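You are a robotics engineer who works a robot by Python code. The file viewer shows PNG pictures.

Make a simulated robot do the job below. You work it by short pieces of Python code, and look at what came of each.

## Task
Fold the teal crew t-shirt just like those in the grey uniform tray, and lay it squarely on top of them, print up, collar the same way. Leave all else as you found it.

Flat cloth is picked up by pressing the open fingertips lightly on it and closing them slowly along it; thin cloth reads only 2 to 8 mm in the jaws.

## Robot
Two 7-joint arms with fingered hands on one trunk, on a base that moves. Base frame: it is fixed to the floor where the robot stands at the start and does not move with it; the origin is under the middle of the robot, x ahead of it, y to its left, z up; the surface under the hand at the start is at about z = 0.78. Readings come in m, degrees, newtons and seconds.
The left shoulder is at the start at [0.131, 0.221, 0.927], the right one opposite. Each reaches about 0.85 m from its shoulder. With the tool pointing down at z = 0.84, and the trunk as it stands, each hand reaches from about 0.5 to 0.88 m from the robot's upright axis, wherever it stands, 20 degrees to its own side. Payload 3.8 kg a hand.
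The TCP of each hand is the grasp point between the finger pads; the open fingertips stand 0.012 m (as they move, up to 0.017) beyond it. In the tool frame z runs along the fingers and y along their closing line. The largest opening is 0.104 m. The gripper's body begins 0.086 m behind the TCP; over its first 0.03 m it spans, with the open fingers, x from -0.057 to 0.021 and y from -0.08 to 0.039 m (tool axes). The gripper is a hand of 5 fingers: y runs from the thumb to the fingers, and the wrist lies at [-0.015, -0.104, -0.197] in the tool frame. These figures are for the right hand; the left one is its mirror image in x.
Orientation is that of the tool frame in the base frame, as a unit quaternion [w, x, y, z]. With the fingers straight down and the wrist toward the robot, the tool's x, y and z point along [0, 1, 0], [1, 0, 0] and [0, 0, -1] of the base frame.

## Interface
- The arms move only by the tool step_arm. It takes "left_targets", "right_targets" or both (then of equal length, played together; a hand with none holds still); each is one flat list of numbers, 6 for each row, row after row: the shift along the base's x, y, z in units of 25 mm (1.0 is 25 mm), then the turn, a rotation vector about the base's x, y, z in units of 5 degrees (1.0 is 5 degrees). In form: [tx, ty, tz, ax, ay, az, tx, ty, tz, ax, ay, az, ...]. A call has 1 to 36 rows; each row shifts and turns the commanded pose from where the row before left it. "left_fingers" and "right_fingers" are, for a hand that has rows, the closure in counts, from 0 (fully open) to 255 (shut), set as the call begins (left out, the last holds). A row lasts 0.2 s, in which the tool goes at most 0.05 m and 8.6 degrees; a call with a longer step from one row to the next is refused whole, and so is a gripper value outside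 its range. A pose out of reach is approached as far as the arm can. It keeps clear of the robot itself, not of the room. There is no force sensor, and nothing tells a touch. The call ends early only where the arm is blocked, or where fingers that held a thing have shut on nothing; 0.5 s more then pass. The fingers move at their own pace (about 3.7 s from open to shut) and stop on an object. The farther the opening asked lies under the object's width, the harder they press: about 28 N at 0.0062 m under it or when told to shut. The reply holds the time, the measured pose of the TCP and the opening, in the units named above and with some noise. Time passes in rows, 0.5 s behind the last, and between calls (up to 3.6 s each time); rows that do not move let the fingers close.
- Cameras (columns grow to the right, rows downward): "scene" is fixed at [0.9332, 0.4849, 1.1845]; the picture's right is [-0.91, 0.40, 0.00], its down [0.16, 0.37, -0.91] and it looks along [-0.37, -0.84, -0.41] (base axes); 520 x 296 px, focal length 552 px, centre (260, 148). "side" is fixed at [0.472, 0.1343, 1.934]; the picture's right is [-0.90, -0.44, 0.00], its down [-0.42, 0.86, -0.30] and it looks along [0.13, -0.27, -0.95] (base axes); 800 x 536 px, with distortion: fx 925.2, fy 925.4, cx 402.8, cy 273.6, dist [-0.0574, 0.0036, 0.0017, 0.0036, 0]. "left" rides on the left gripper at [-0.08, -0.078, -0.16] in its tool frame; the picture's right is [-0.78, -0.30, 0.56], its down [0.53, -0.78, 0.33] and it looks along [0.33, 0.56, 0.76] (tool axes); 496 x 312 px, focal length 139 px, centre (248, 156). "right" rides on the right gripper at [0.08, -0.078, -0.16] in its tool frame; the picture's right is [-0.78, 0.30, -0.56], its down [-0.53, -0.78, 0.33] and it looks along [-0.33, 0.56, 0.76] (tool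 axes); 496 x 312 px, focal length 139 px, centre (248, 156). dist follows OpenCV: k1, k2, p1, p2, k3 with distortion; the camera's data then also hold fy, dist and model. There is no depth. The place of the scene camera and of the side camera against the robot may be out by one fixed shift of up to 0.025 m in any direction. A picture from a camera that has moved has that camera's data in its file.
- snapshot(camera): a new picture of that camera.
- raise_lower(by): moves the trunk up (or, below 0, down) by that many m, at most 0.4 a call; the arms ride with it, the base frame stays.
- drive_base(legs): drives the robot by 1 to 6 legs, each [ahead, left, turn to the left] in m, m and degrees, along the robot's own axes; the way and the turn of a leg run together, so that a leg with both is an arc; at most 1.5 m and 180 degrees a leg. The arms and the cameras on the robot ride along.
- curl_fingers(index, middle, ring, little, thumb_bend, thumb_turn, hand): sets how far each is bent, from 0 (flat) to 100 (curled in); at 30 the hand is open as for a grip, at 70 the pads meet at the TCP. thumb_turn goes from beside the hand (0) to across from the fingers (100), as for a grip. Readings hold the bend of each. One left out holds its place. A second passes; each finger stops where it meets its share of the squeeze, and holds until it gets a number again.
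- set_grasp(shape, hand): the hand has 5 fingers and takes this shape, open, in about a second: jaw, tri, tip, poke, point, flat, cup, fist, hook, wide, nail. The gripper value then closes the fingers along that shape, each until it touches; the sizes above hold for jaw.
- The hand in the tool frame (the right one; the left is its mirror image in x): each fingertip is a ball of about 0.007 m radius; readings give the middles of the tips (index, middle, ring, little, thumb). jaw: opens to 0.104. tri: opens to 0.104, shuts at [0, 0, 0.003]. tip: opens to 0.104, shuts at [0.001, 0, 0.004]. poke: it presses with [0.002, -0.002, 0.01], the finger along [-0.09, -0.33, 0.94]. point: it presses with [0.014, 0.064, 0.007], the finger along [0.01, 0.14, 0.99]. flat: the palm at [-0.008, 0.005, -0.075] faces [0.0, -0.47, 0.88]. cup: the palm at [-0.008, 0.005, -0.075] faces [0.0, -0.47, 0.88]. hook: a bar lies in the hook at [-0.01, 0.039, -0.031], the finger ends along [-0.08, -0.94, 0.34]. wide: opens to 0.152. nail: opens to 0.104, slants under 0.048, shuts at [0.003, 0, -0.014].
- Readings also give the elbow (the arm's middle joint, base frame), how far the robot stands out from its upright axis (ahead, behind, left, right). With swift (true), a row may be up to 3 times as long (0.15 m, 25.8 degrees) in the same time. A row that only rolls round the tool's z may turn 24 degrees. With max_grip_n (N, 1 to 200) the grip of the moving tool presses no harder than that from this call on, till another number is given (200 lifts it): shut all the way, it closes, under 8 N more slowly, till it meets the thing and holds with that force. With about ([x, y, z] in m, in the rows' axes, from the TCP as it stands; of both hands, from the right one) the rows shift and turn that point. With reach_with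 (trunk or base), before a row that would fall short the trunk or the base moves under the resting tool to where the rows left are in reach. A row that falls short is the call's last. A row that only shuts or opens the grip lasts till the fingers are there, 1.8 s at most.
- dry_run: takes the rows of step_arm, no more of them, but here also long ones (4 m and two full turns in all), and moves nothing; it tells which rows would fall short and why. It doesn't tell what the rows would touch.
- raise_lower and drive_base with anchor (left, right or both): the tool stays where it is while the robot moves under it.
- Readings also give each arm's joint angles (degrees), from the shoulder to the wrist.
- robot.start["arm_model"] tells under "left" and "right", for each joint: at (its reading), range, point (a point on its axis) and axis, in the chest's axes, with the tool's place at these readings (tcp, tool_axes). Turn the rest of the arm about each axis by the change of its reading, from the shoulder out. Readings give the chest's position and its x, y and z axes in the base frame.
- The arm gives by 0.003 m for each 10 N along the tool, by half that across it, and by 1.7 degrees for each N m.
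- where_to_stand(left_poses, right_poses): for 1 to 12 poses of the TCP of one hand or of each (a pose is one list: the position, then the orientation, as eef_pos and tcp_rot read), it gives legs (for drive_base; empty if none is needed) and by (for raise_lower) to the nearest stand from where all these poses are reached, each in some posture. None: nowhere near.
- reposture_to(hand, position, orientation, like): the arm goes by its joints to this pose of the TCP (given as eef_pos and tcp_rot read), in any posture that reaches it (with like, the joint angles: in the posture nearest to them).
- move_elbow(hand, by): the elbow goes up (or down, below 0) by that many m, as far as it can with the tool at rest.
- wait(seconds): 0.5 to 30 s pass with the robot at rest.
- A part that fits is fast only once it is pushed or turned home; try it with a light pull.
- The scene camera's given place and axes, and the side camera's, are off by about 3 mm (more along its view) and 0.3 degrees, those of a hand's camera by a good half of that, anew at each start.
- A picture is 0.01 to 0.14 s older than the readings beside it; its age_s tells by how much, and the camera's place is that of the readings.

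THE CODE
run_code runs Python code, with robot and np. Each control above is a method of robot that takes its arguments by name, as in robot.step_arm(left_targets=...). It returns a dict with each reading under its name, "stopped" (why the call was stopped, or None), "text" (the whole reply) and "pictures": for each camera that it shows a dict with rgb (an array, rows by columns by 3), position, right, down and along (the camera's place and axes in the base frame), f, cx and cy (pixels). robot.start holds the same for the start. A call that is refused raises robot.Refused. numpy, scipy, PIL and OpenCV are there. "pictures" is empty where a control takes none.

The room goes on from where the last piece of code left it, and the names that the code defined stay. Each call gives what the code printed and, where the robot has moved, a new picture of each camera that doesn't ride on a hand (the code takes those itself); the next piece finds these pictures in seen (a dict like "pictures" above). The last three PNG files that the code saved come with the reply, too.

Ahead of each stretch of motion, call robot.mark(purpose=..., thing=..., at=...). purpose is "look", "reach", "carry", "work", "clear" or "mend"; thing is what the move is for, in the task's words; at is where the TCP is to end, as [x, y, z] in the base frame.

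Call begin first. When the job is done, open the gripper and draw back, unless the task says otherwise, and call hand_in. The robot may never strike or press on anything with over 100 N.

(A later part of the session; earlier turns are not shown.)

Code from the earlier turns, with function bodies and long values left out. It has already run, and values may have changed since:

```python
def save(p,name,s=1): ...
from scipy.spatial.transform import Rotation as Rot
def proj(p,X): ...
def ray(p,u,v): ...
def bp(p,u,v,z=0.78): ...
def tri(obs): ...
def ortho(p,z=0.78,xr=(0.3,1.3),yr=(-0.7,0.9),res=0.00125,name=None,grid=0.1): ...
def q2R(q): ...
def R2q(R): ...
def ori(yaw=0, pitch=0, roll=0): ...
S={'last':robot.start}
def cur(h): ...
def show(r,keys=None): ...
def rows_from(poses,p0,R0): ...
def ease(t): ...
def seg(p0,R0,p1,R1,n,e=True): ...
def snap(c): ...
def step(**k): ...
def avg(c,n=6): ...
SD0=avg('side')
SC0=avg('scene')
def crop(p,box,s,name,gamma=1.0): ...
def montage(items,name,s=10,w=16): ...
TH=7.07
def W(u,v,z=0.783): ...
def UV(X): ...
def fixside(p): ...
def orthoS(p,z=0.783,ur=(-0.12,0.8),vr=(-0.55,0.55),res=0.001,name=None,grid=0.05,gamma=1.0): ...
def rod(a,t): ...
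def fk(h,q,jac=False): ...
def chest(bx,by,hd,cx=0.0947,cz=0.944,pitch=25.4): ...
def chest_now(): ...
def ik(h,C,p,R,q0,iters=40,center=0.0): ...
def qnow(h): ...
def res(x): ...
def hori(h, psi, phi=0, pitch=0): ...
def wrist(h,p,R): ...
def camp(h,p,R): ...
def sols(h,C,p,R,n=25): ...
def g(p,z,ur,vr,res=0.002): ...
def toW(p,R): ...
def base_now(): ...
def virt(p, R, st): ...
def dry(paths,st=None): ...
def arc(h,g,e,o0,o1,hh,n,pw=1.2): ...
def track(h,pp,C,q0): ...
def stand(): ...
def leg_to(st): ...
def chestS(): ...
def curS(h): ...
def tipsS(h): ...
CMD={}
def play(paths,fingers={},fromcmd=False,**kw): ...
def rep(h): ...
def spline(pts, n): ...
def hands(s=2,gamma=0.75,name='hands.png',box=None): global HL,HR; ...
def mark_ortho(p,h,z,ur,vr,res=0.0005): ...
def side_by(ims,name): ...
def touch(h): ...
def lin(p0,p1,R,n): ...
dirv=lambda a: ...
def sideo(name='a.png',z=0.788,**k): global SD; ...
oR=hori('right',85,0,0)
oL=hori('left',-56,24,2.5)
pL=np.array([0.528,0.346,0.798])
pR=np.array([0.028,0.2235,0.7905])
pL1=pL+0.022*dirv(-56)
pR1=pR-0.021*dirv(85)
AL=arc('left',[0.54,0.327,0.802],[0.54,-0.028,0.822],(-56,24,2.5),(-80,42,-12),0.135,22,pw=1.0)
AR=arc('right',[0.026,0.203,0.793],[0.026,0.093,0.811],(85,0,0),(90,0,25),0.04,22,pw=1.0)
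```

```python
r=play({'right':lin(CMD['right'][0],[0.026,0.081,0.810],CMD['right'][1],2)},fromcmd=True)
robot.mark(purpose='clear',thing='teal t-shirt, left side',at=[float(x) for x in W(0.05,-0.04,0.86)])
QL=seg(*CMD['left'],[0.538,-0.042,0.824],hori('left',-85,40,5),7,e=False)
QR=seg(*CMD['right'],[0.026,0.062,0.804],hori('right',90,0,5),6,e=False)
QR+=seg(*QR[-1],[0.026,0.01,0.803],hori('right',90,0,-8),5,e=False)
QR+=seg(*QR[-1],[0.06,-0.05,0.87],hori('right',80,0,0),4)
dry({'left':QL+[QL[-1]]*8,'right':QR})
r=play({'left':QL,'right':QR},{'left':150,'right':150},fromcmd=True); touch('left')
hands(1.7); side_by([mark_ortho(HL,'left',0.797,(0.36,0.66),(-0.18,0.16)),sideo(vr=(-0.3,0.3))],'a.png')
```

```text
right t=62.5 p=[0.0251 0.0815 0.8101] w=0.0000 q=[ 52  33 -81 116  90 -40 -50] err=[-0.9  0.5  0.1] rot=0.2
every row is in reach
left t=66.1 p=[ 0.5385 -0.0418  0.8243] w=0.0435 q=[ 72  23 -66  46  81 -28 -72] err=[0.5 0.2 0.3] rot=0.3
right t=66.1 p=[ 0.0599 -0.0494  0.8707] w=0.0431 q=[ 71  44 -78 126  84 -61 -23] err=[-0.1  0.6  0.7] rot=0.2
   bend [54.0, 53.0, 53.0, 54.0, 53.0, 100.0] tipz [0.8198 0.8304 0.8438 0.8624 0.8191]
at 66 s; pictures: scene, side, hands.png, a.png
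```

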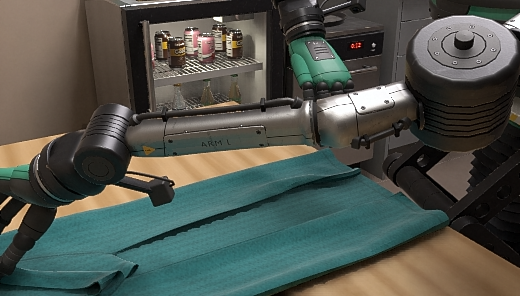

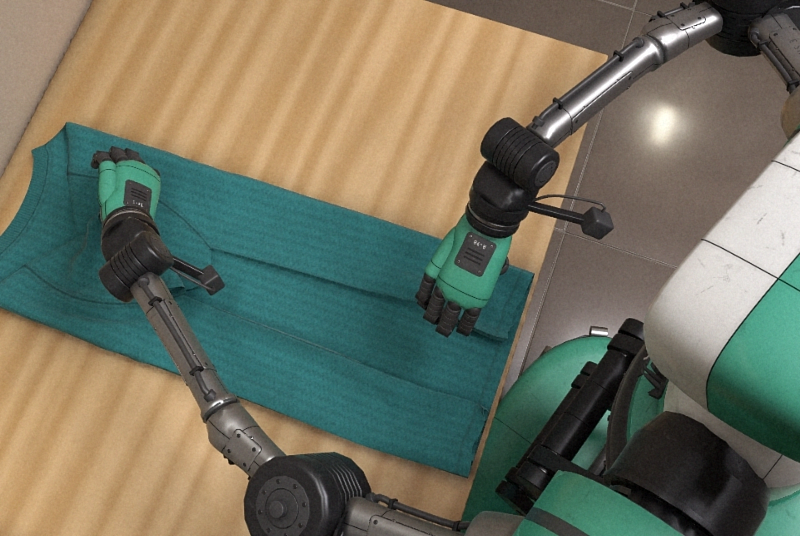

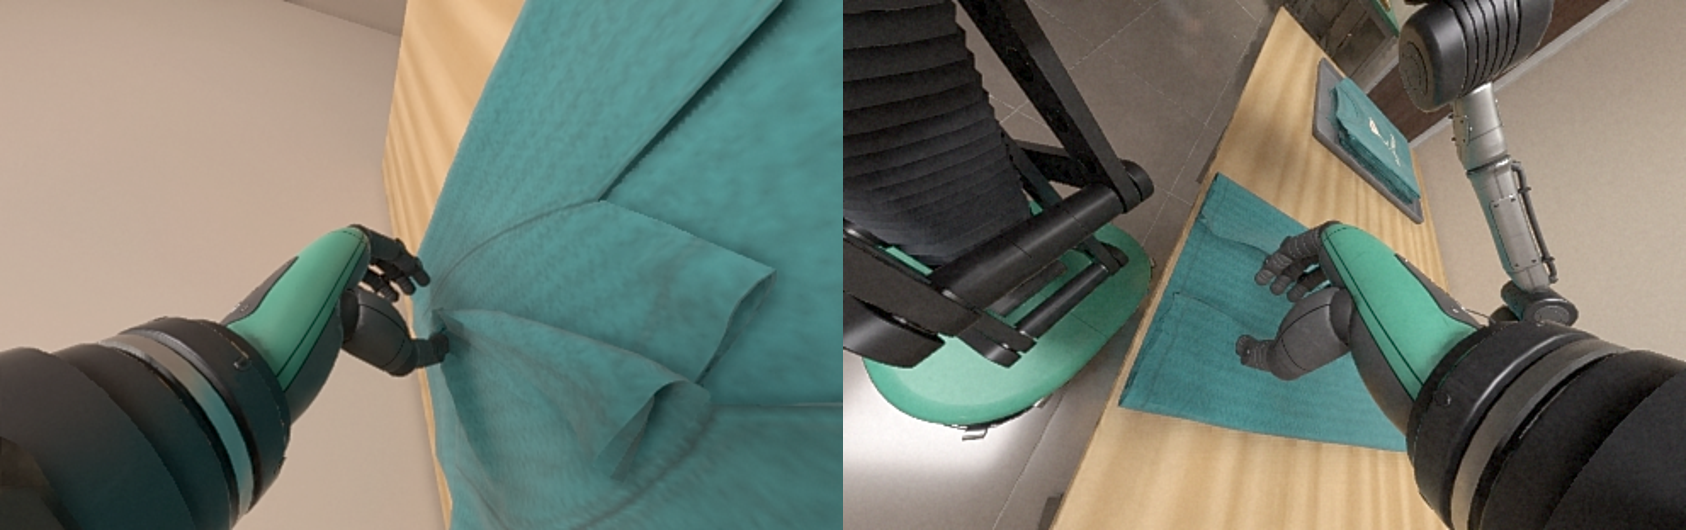

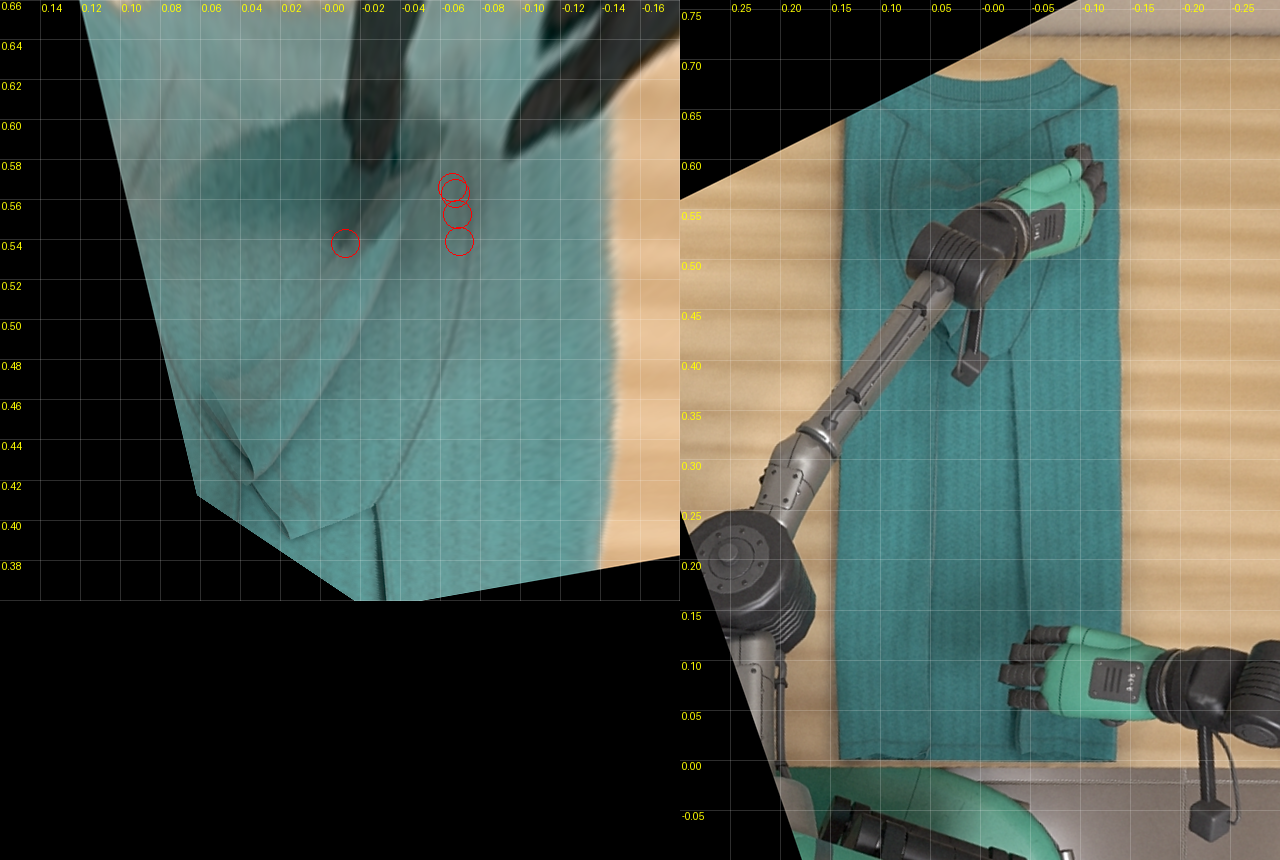

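```python
robot.mark(purpose='work',thing='teal t-shirt, smooth the left cuff flat',at=[float(x) for x in W(0.475,-0.055,0.817)])
oS=hori('left',-82,28,18)
tl=np.array(S['last']['left_fingertips']); print(oS.apply(tl).round(4))
th0=np.array([0.512,0.048,0.822]); st0=th0-oS.apply(tl[4])
PL=spline([CMD['left'],((CMD['left'][0]+st0)/2+[0,0,0.014],hori('left',-84,34,12)),(st0,oS)],6)
dry({'left':PL})
r=play({'left':PL},fromcmd=True); touch('left')
hands(1.7); side_by([mark_ortho(HL,'left',0.80,(0.36,0.66),(-0.18,0.16)),sideo(vr=(-0.18,0.16),ur=(0.36,0.66),res=0.0005,z=0.8)],'a.png')
crop(avg('scene',3),(0,180,260,296),5,'b.png',0.7)
```

```text
[[ 0.0007 -0.0284  0.0026]
 [ 0.0159 -0.0246  0.0099]
 [ 0.0284 -0.0205  0.0206]
 [ 0.0346 -0.0145  0.0375]
 [-0.0024  0.027  -0.0121]]
every row is in reach
left t=67.8 p=[0.5147 0.0208 0.835 ] w=0.0433 q=[ 64  36 -54  56 103 -34 -81] err=[ 0.3 -0.2  0.9] rot=0.2
   bend [54.0, 53.0, 53.0, 54.0, 53.0, 100.0] tipz [0.8376 0.845  0.8557 0.8726 0.8229]
at 68 s; pictures: scene, side, hands.png, a.png, b.png
```

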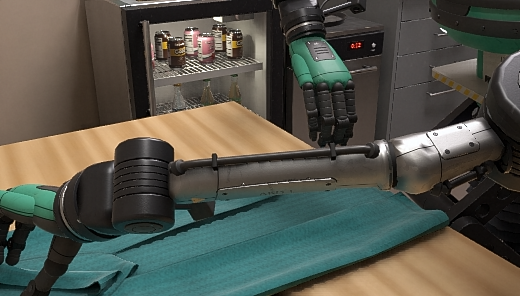

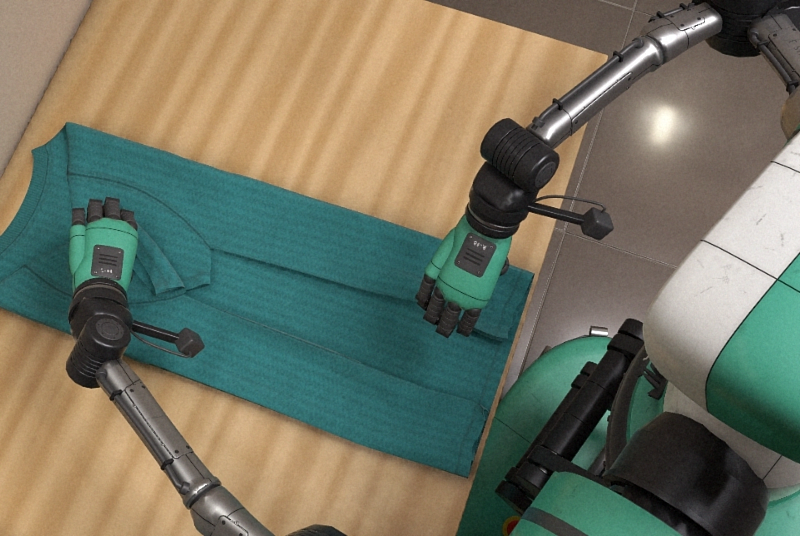

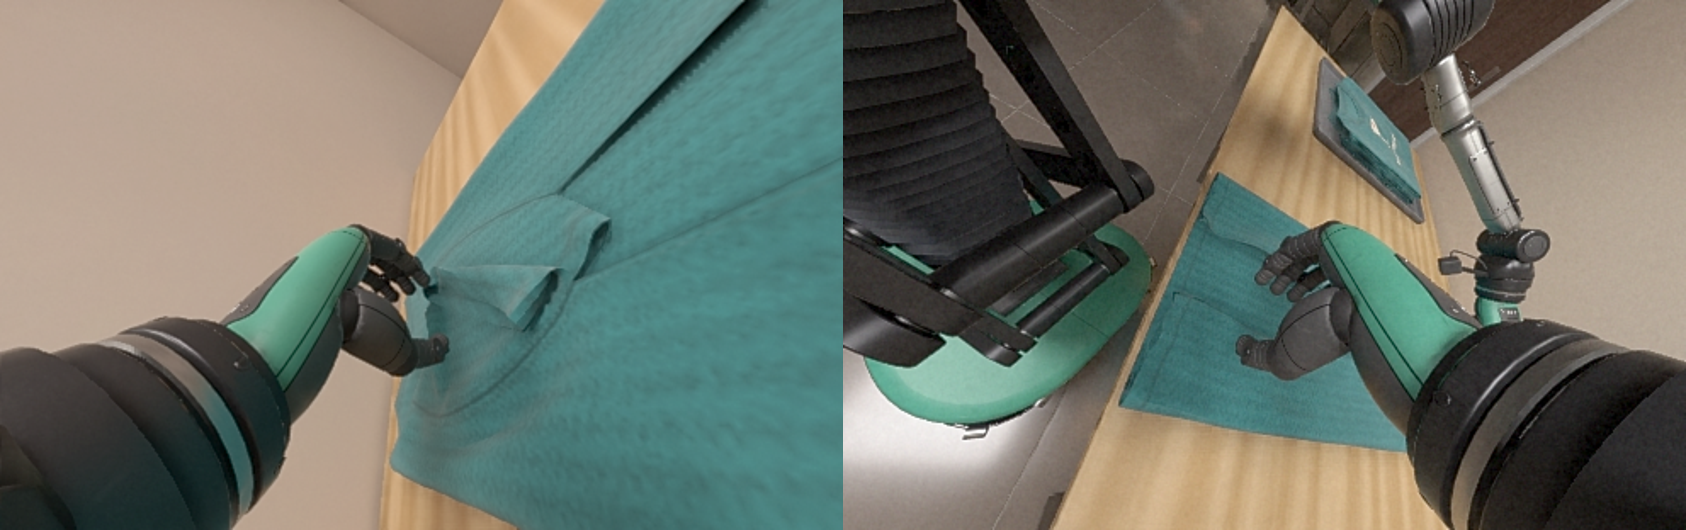

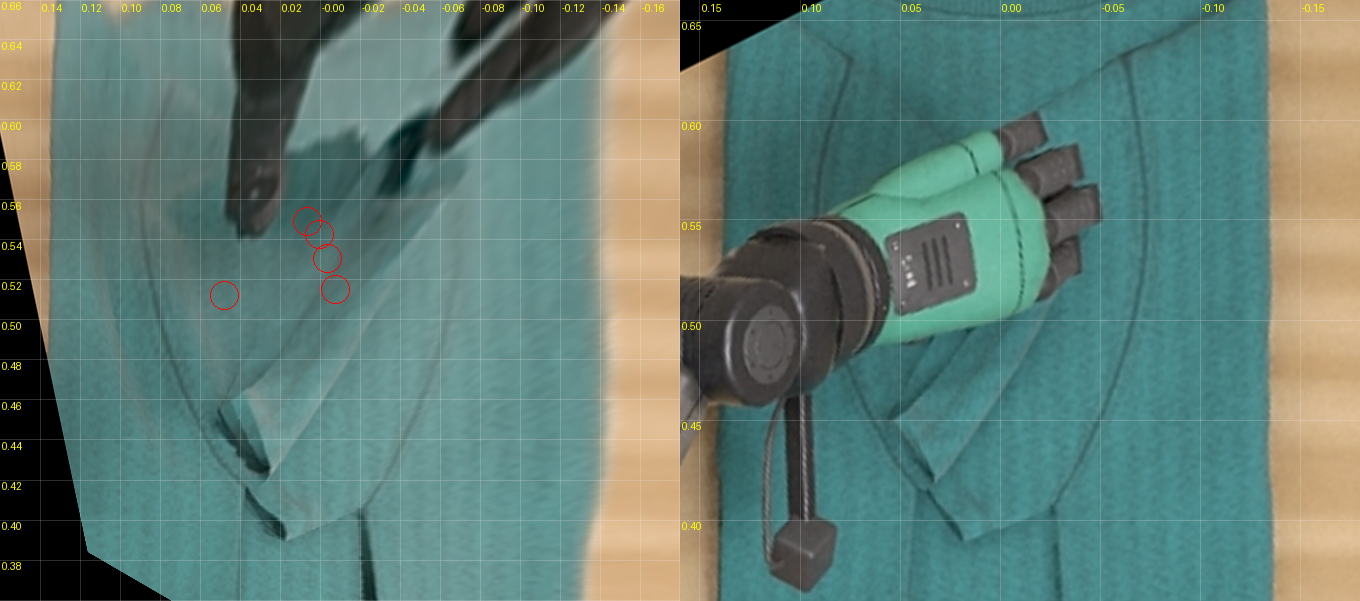

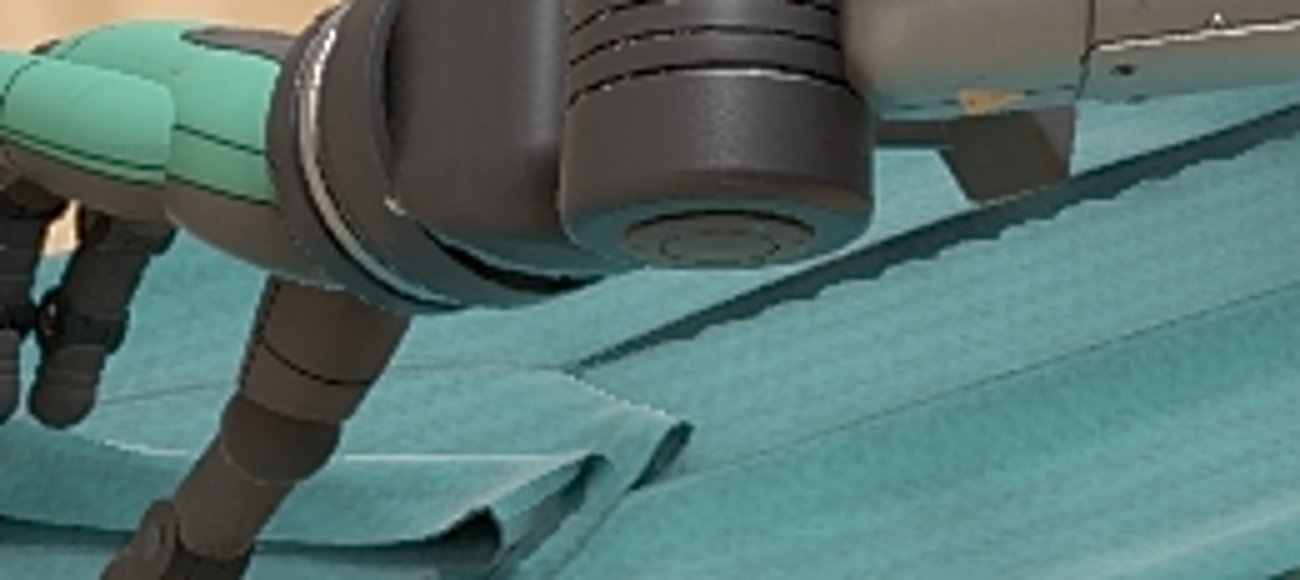

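```python
o4=oS.apply(tl[4])
a=np.array([0.504,0.036,0.8055])-o4; b=a+0.062*dirv(-122)+[0,0,-0.001]
PL=seg(*CMD['left'],a,oS,3,e=False)+lin(a,b,oS,8)
print(camp('left',b,oS))
r=play({'left':PL},fromcmd=True); touch('left')
hands(1.7); side_by([mark_ortho(HL,'left',0.80,(0.36,0.66),(-0.18,0.16)),sideo(vr=(-0.18,0.16),ur=(0.36,0.66),res=0.0005,z=0.8)],'a.png')
crop(avg('scene',3),(0,180,260,296),5,'b.png',0.7)
```

```text
[0.31439331 0.04130097 0.89109484]
left t=70.4 p=[ 0.4737 -0.044   0.8175] w=0.0435 q=[ 64  35 -63  65  91 -25 -64] err=[ 0.2 -0.4  0.9] rot=0.3
   bend [54.0, 53.0, 53.0, 54.0, 53.0, 100.0] tipz [0.8201 0.8275 0.8381 0.855  0.8054]
at 71 s; pictures: scene, side, hands.png, a.png, b.png
```

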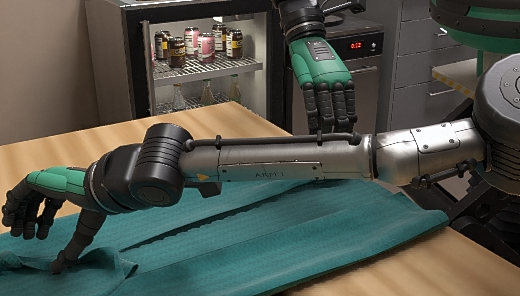

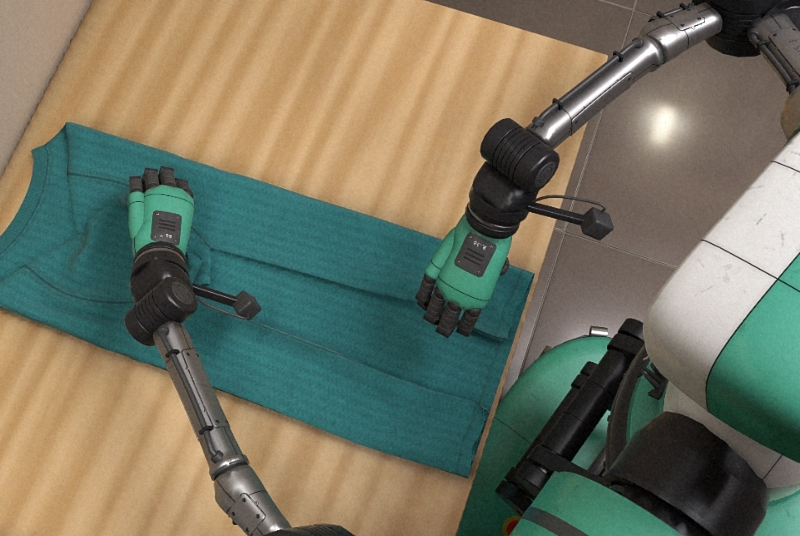

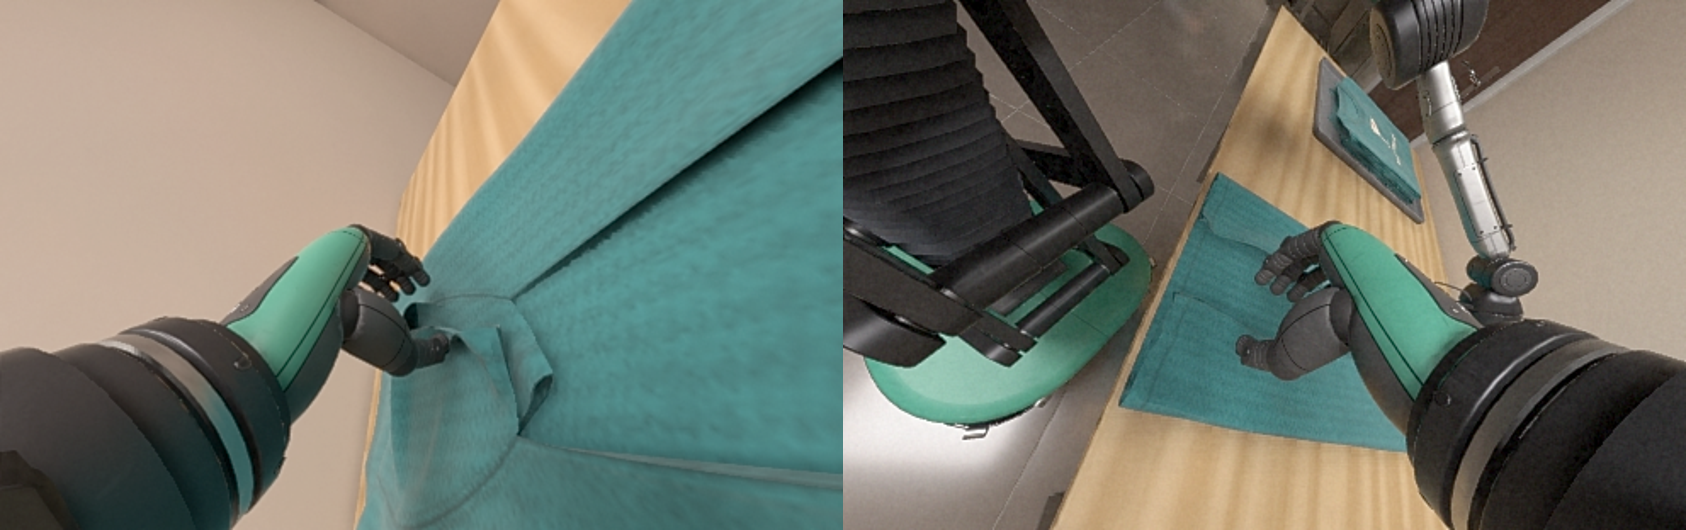

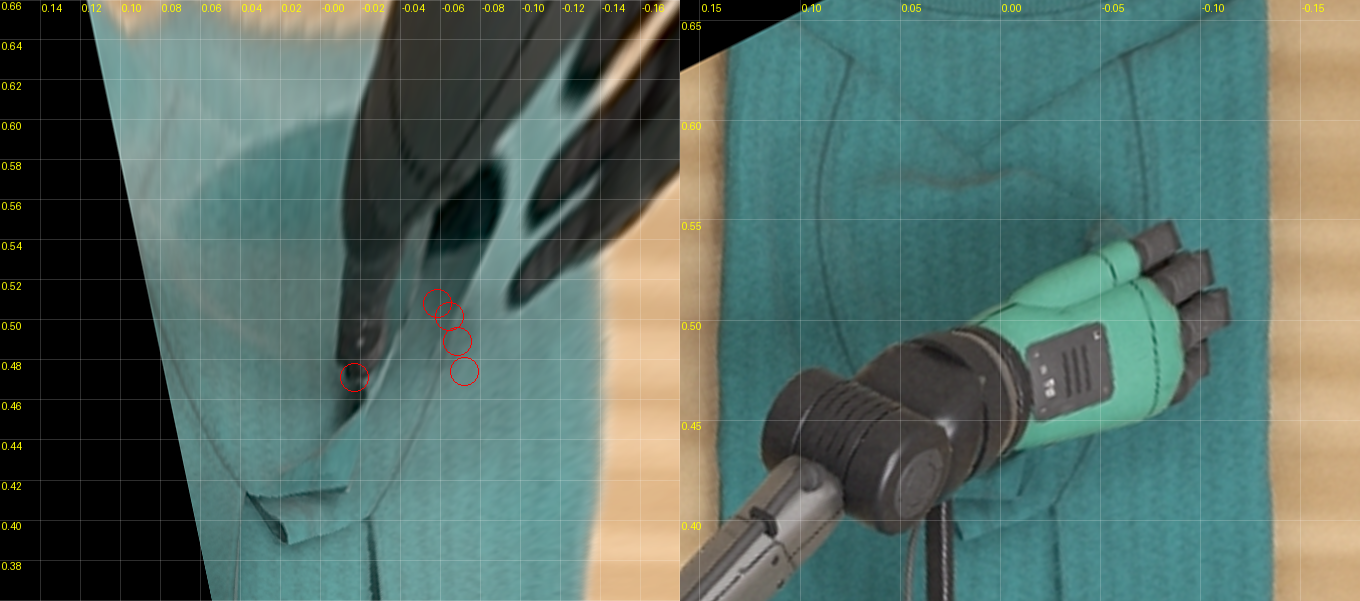

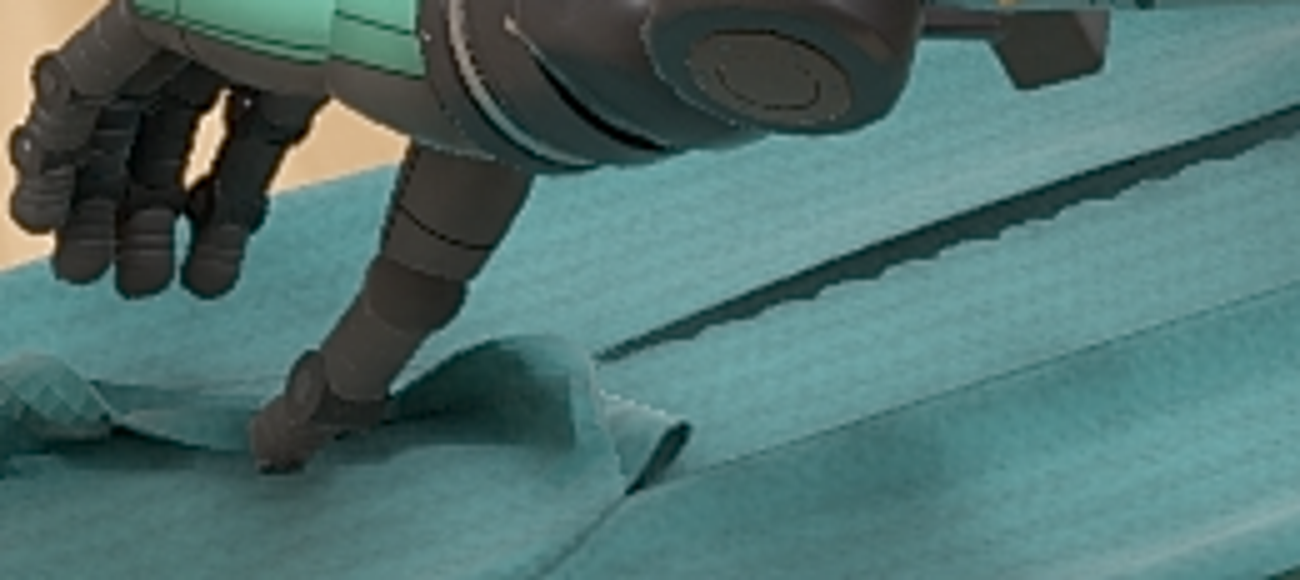

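```python
c=b+0.038*dirv(-112)
PL=lin(b,c,oS,5)+seg(c,oS,c+[-0.03,-0.005,0.055],hori('left',-75,25,10),4)
r=play({'left':PL},fromcmd=True); touch('left')
hands(1.7); side_by([mark_ortho(HL,'left',0.797,(0.36,0.66),(-0.18,0.16)),sideo(vr=(-0.18,0.16),ur=(0.36,0.72),res=0.0005,z=0.797)],'a.png')
crop(avg('scene',3),(0,180,260,296),5,'b.png',0.7)
```

```text
left t=72.9 p=[ 0.4294 -0.0839  0.8722] w=0.0435 q=[ 72  35 -70  80  56 -39 -16] err=[ 0.2 -0.   0.6] rot=0.2
   bend [54.0, 53.0, 53.0, 54.0, 53.0, 100.0] tipz [0.8711 0.8778 0.888  0.905  0.8639]
at 73 s; pictures: scene, side, hands.png, a.png, b.png
```

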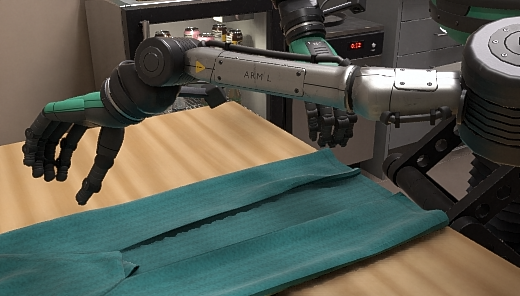

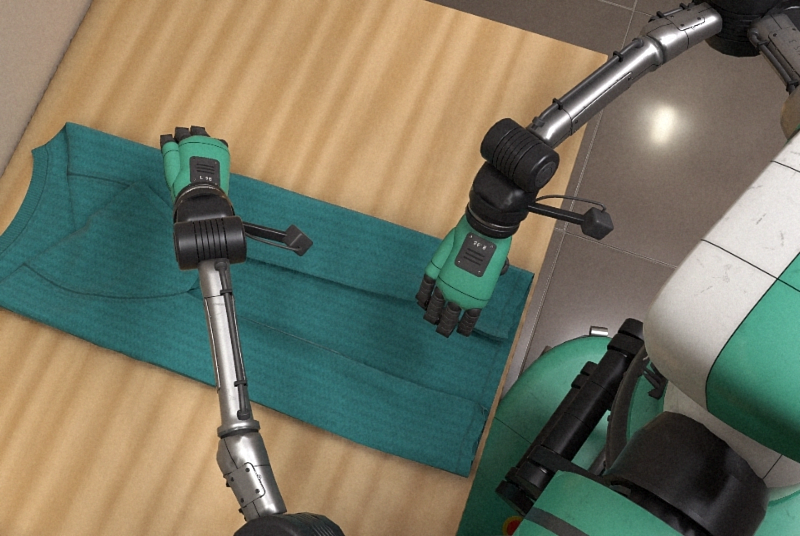

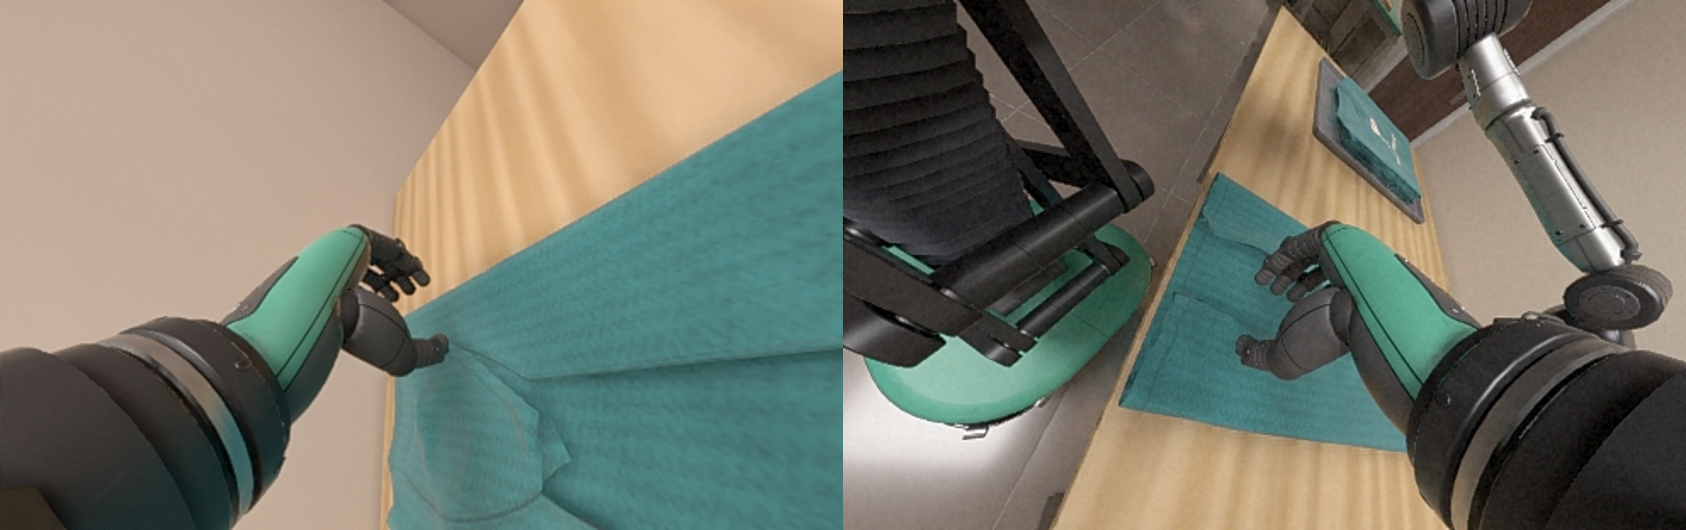

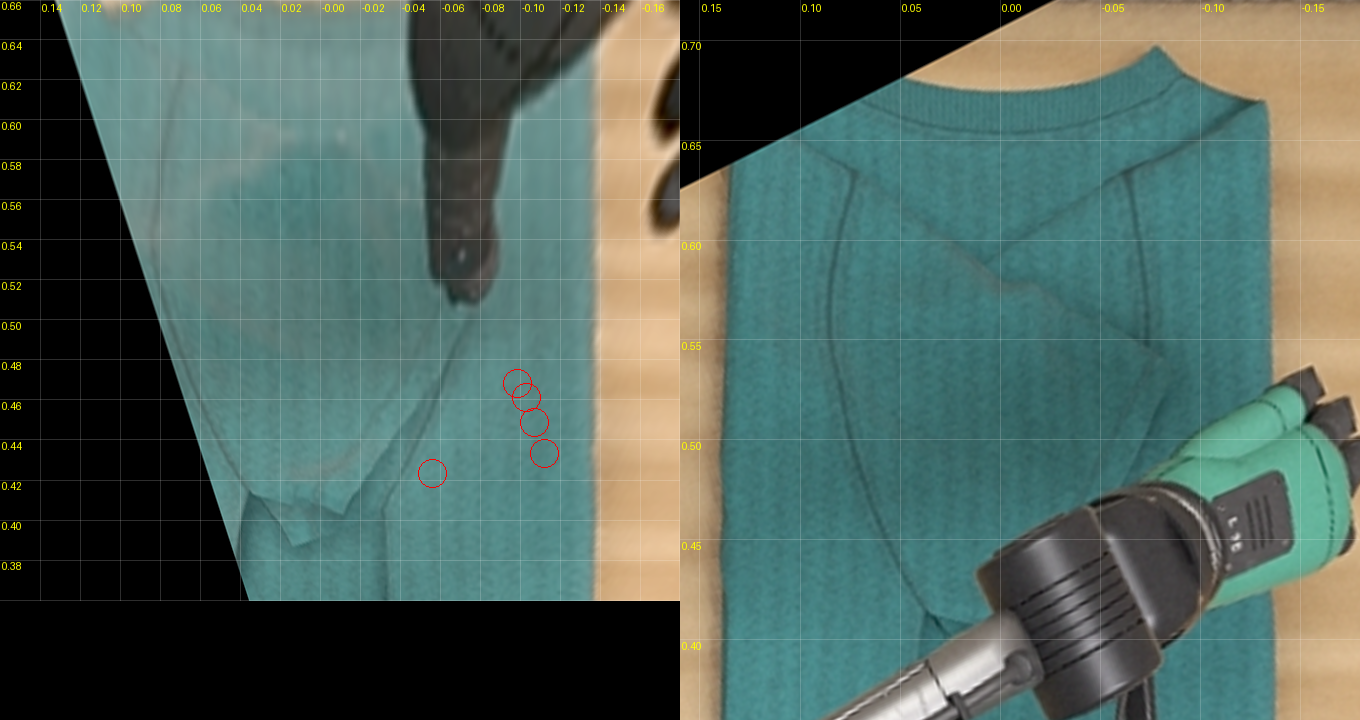

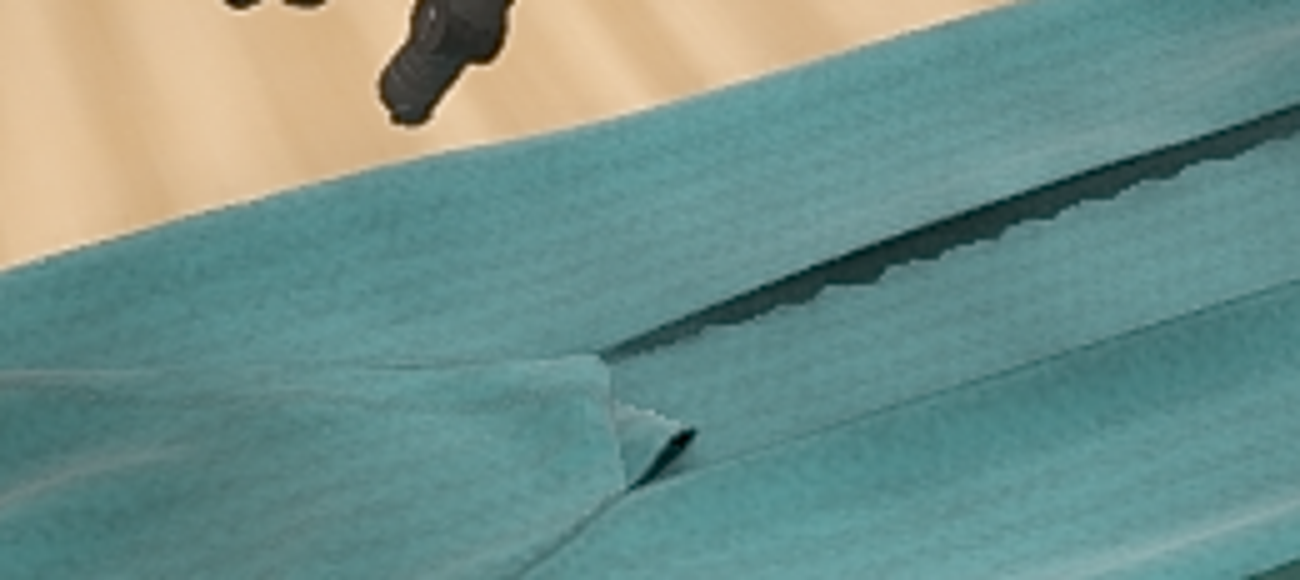

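```python
def pose7(p,R):
    P,Q=toW(p,R); return [float(x) for x in P]+R2q(Q)
def wts(L,Rr):
    r=robot.where_to_stand(left_poses=[pose7(*x) for x in L],right_poses=[pose7(*x) for x in Rr])
    if r.get('legs') is None: return r['text']
    b,hd=base_now()
    for a,l,t in r['legs']:
        b=b+Rot.from_euler('z',hd,degrees=True).apply([a,l,0]); hd+=t
    return UV(b)[:2].round(3),round(hd-TH,1),r['by']
for u in (0.56,0.59,0.62,0.65,0.68,0.72):
    print(u,wts([([u,0.11,0.80],hori('left',0))],[([u,-0.11,0.80],hori('right',0))]))
def inrob(X,st):
    return Rot.from_euler('z',-st[2],degrees=True).apply(UV(X)-[st[0],st[1],0])
st1=(-0.2489,-0.038,18.1)
for nm,p,px in [('plateFR scene',SC0,(385,76)),('ringL scene',SC0,(392,5)),('ring front side',fixside(SD0),(636,340)),('ring top side',fixside(SD0),(690,232)),('plateFL side',fixside(SD0),(676,500))]:
    print(nm,[inrob(bp(p,*px,z),st1).round(3) for z in (0.86,0.9,0.95,1.0,1.05)])
save(HR,'a.png',3)
```

```text
0.56 (array([-0.1  , -0.012]), np.float64(-3.4), -0.1)
0.59 (array([-0.1  , -0.012]), np.float64(-3.4), -0.1)
0.62 (array([-0.1  , -0.012]), np.float64(-3.4), -0.1)
0.65 (array([-0.1  , -0.012]), np.float64(-3.4), -0.1)
0.68 legs: None
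by: None
0.72 legs: None
by: None
plateFR scene [array([-0.056, -0.209,  0.86 ]), array([ 0.067, -0.144,  0.9  ]), array([ 0.221, -0.063,  0.95 ]), array([0.375, 0.018, 1.   ]), array([0.528, 0.099, 1.05 ])]
ringL scene [array([-0.844, -0.623,  0.86 ]), array([-0.624, -0.507,  0.9  ]), array([-0.348, -0.362,  0.95 ]), array([-0.073, -0.218,  1.   ]), array([ 0.202, -0.073,  1.05 ])]
ring front side [array([ 0.097, -0.066,  0.86 ]), array([ 0.107, -0.056,  0.9  ]), array([ 0.12 , -0.044,  0.95 ]), array([ 0.132, -0.032,  1.   ]), array([ 0.145, -0.02 ,  1.05 ])]
ring top side [array([ 0.021, -0.204,  0.86 ]), array([ 0.034, -0.189,  0.9  ]), array([ 0.051, -0.171,  0.95 ]), array([ 0.067, -0.152,  1.   ]), array([ 0.083, -0.134,  1.05 ])]
plateFL side [array([0.062, 0.12 , 0.86 ]), array([0.073, 0.123, 0.9  ]), array([0.088, 0.126, 0.95 ]), array([0.102, 0.13 , 1.   ]), array([0.116, 0.133, 1.05 ])]
at 73 s; pictures: scene, side, a.png
```

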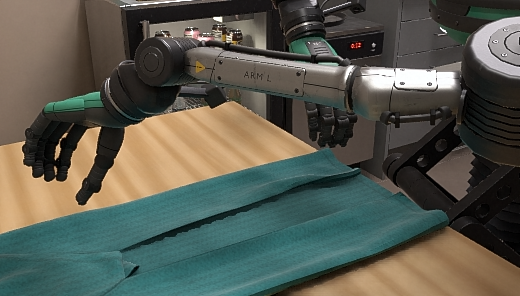

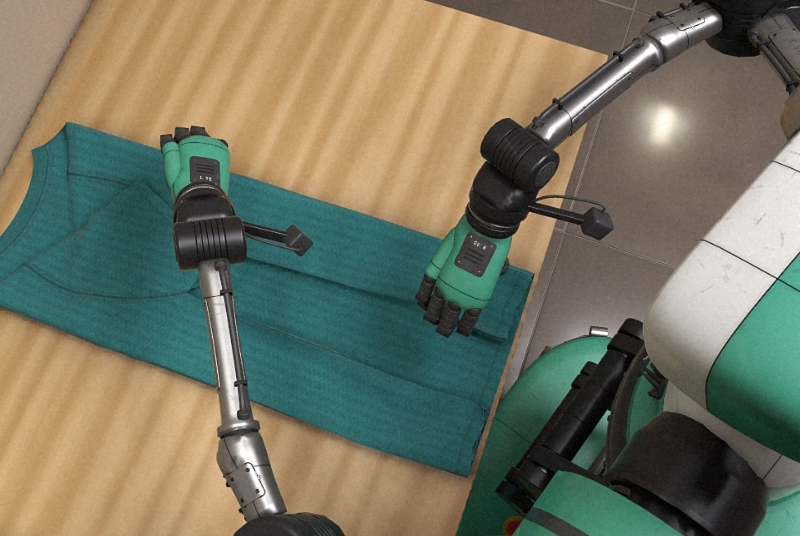

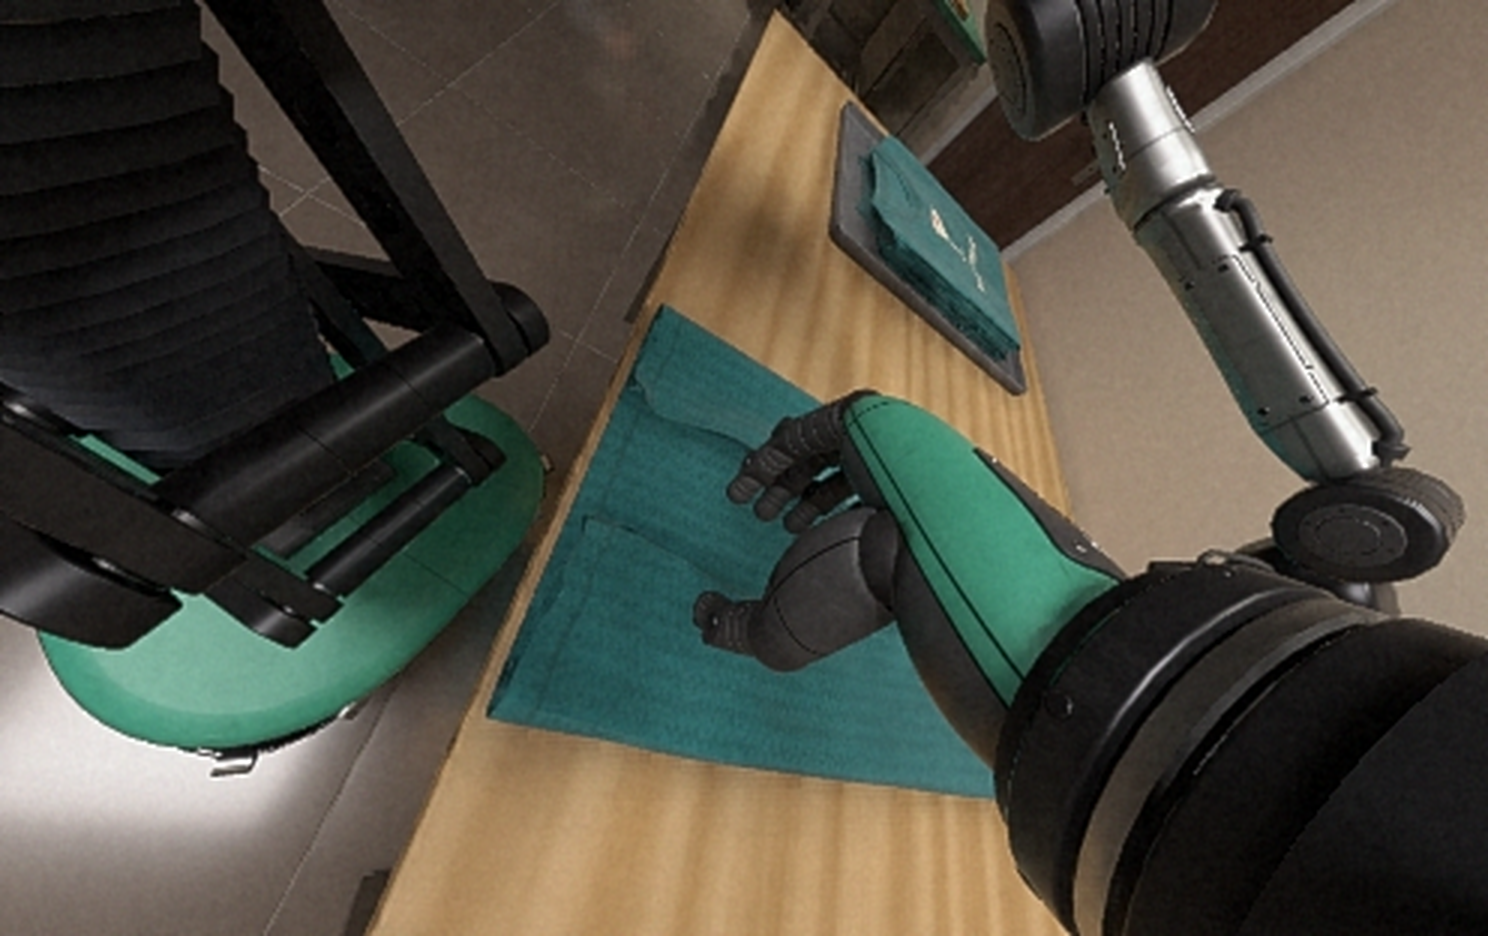

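```python
robot.mark(purpose='reach',thing='teal t-shirt, lower half, to slide it to the table edge',at=[float(x) for x in W(0.15,0.10,0.796)])
oL=hori('left',-85,0,0); oR=hori('right',85,0,0)
pL=np.array([0.15,0.098,0.7965]); pR=np.array([0.15,-0.094,0.7955])
PL=spline([CMD['left'],(np.array([0.30,0.06,0.875]),hori('left',-80,12,5)),(pL+[0.015,0,0.03],oL),(pL,oL)],14)
PR=spline([CMD['right'],(np.array([0.12,-0.095,0.85]),oR),(pR,oR)],14)
dry({'left':PL+lin(pL,pL-[0.045,0,0],oL,3),'right':PR+lin(pR,pR-[0.045,0,0],oR,3)})
r=play({'left':PL,'right':PR},fromcmd=True); touch('left');touch('right')
hands(1.7)
```

```text
every row is in reach
left t=76.2 p=[0.1494 0.0971 0.7986] w=0.0435 q=[ 52  81 -71 128  83 -39 -26] err=[-0.6 -0.9  2.1] rot=0.4
right t=76.2 p=[ 0.1488 -0.0927  0.7981] w=0.0429 q=[ 68  36 -78  98  94 -61 -51] err=[-1.2  1.3  2.6] rot=0.2
   bend [54.0, 54.0, 53.0, 54.0, 53.0, 100.0] tipz [0.7948 0.7941 0.7976 0.8099 0.795 ]
   bend [53.0, 54.0, 54.0, 54.0, 52.0, 100.0] tipz [0.7944 0.7938 0.7983 0.81   0.7954]
at 76 s; pictures: scene, side, hands.png
```

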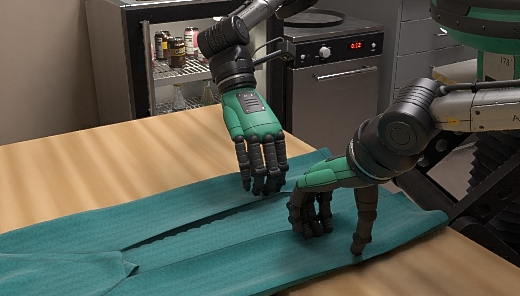

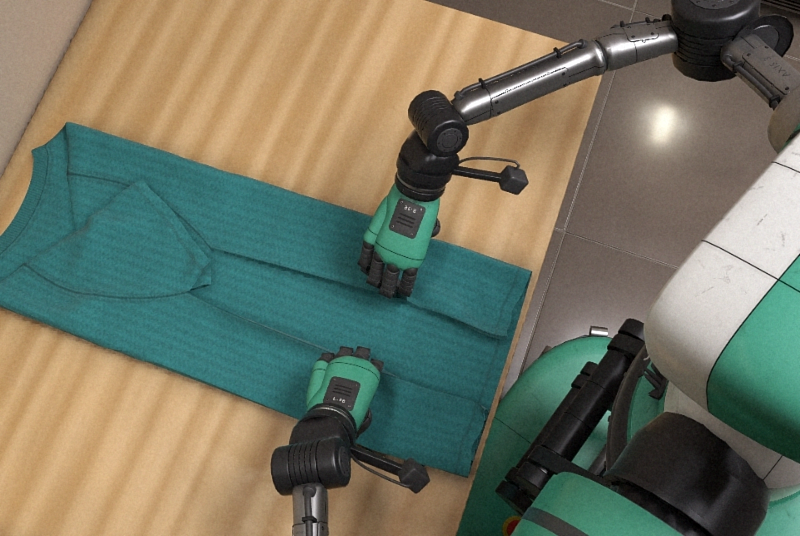

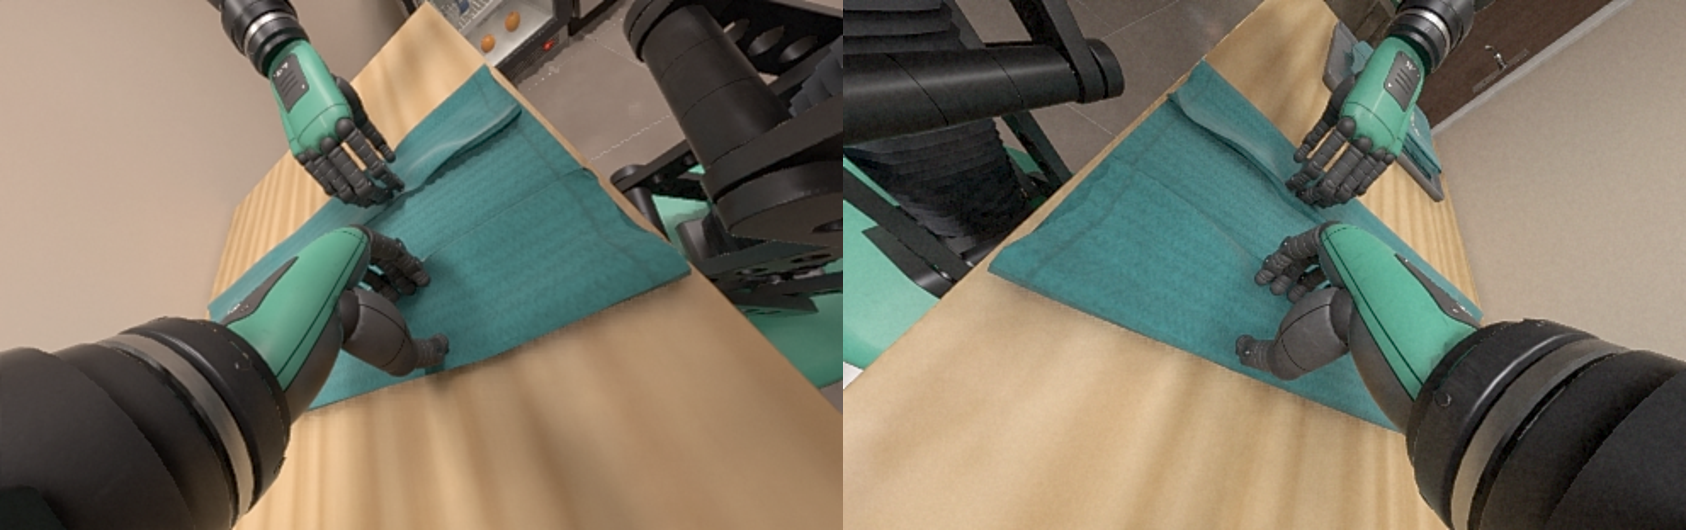

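```python
robot.mark(purpose='work',thing='teal t-shirt, slide it to the table edge',at=[float(x) for x in W(0.105,0.098,0.797)])
pL=pL+[0,0,0.0008];pR=pR+[0,0,0.0012]
d=np.array([0.024,0,0])
r=play({'left':lin(pL,pL-d,oL,4),'right':lin(pR,pR-d,oR,4)},fromcmd=True)
hands(1.7); sideo(vr=(-0.3,0.3))
```

```text
left t=77.6 p=[0.1256 0.0971 0.7994] w=0.0410 q=[ 51  83 -72 133  79 -37 -22] err=[-0.4 -0.9  2.1] rot=0.4
right t=77.6 p=[ 0.1267 -0.0924  0.7987] w=0.0410 q=[ 67  39 -79 104  92 -60 -48] err=[0.7 1.6 2. ] rot=0.3
at 78 s; pictures: scene, side, hands.png, a.png
```

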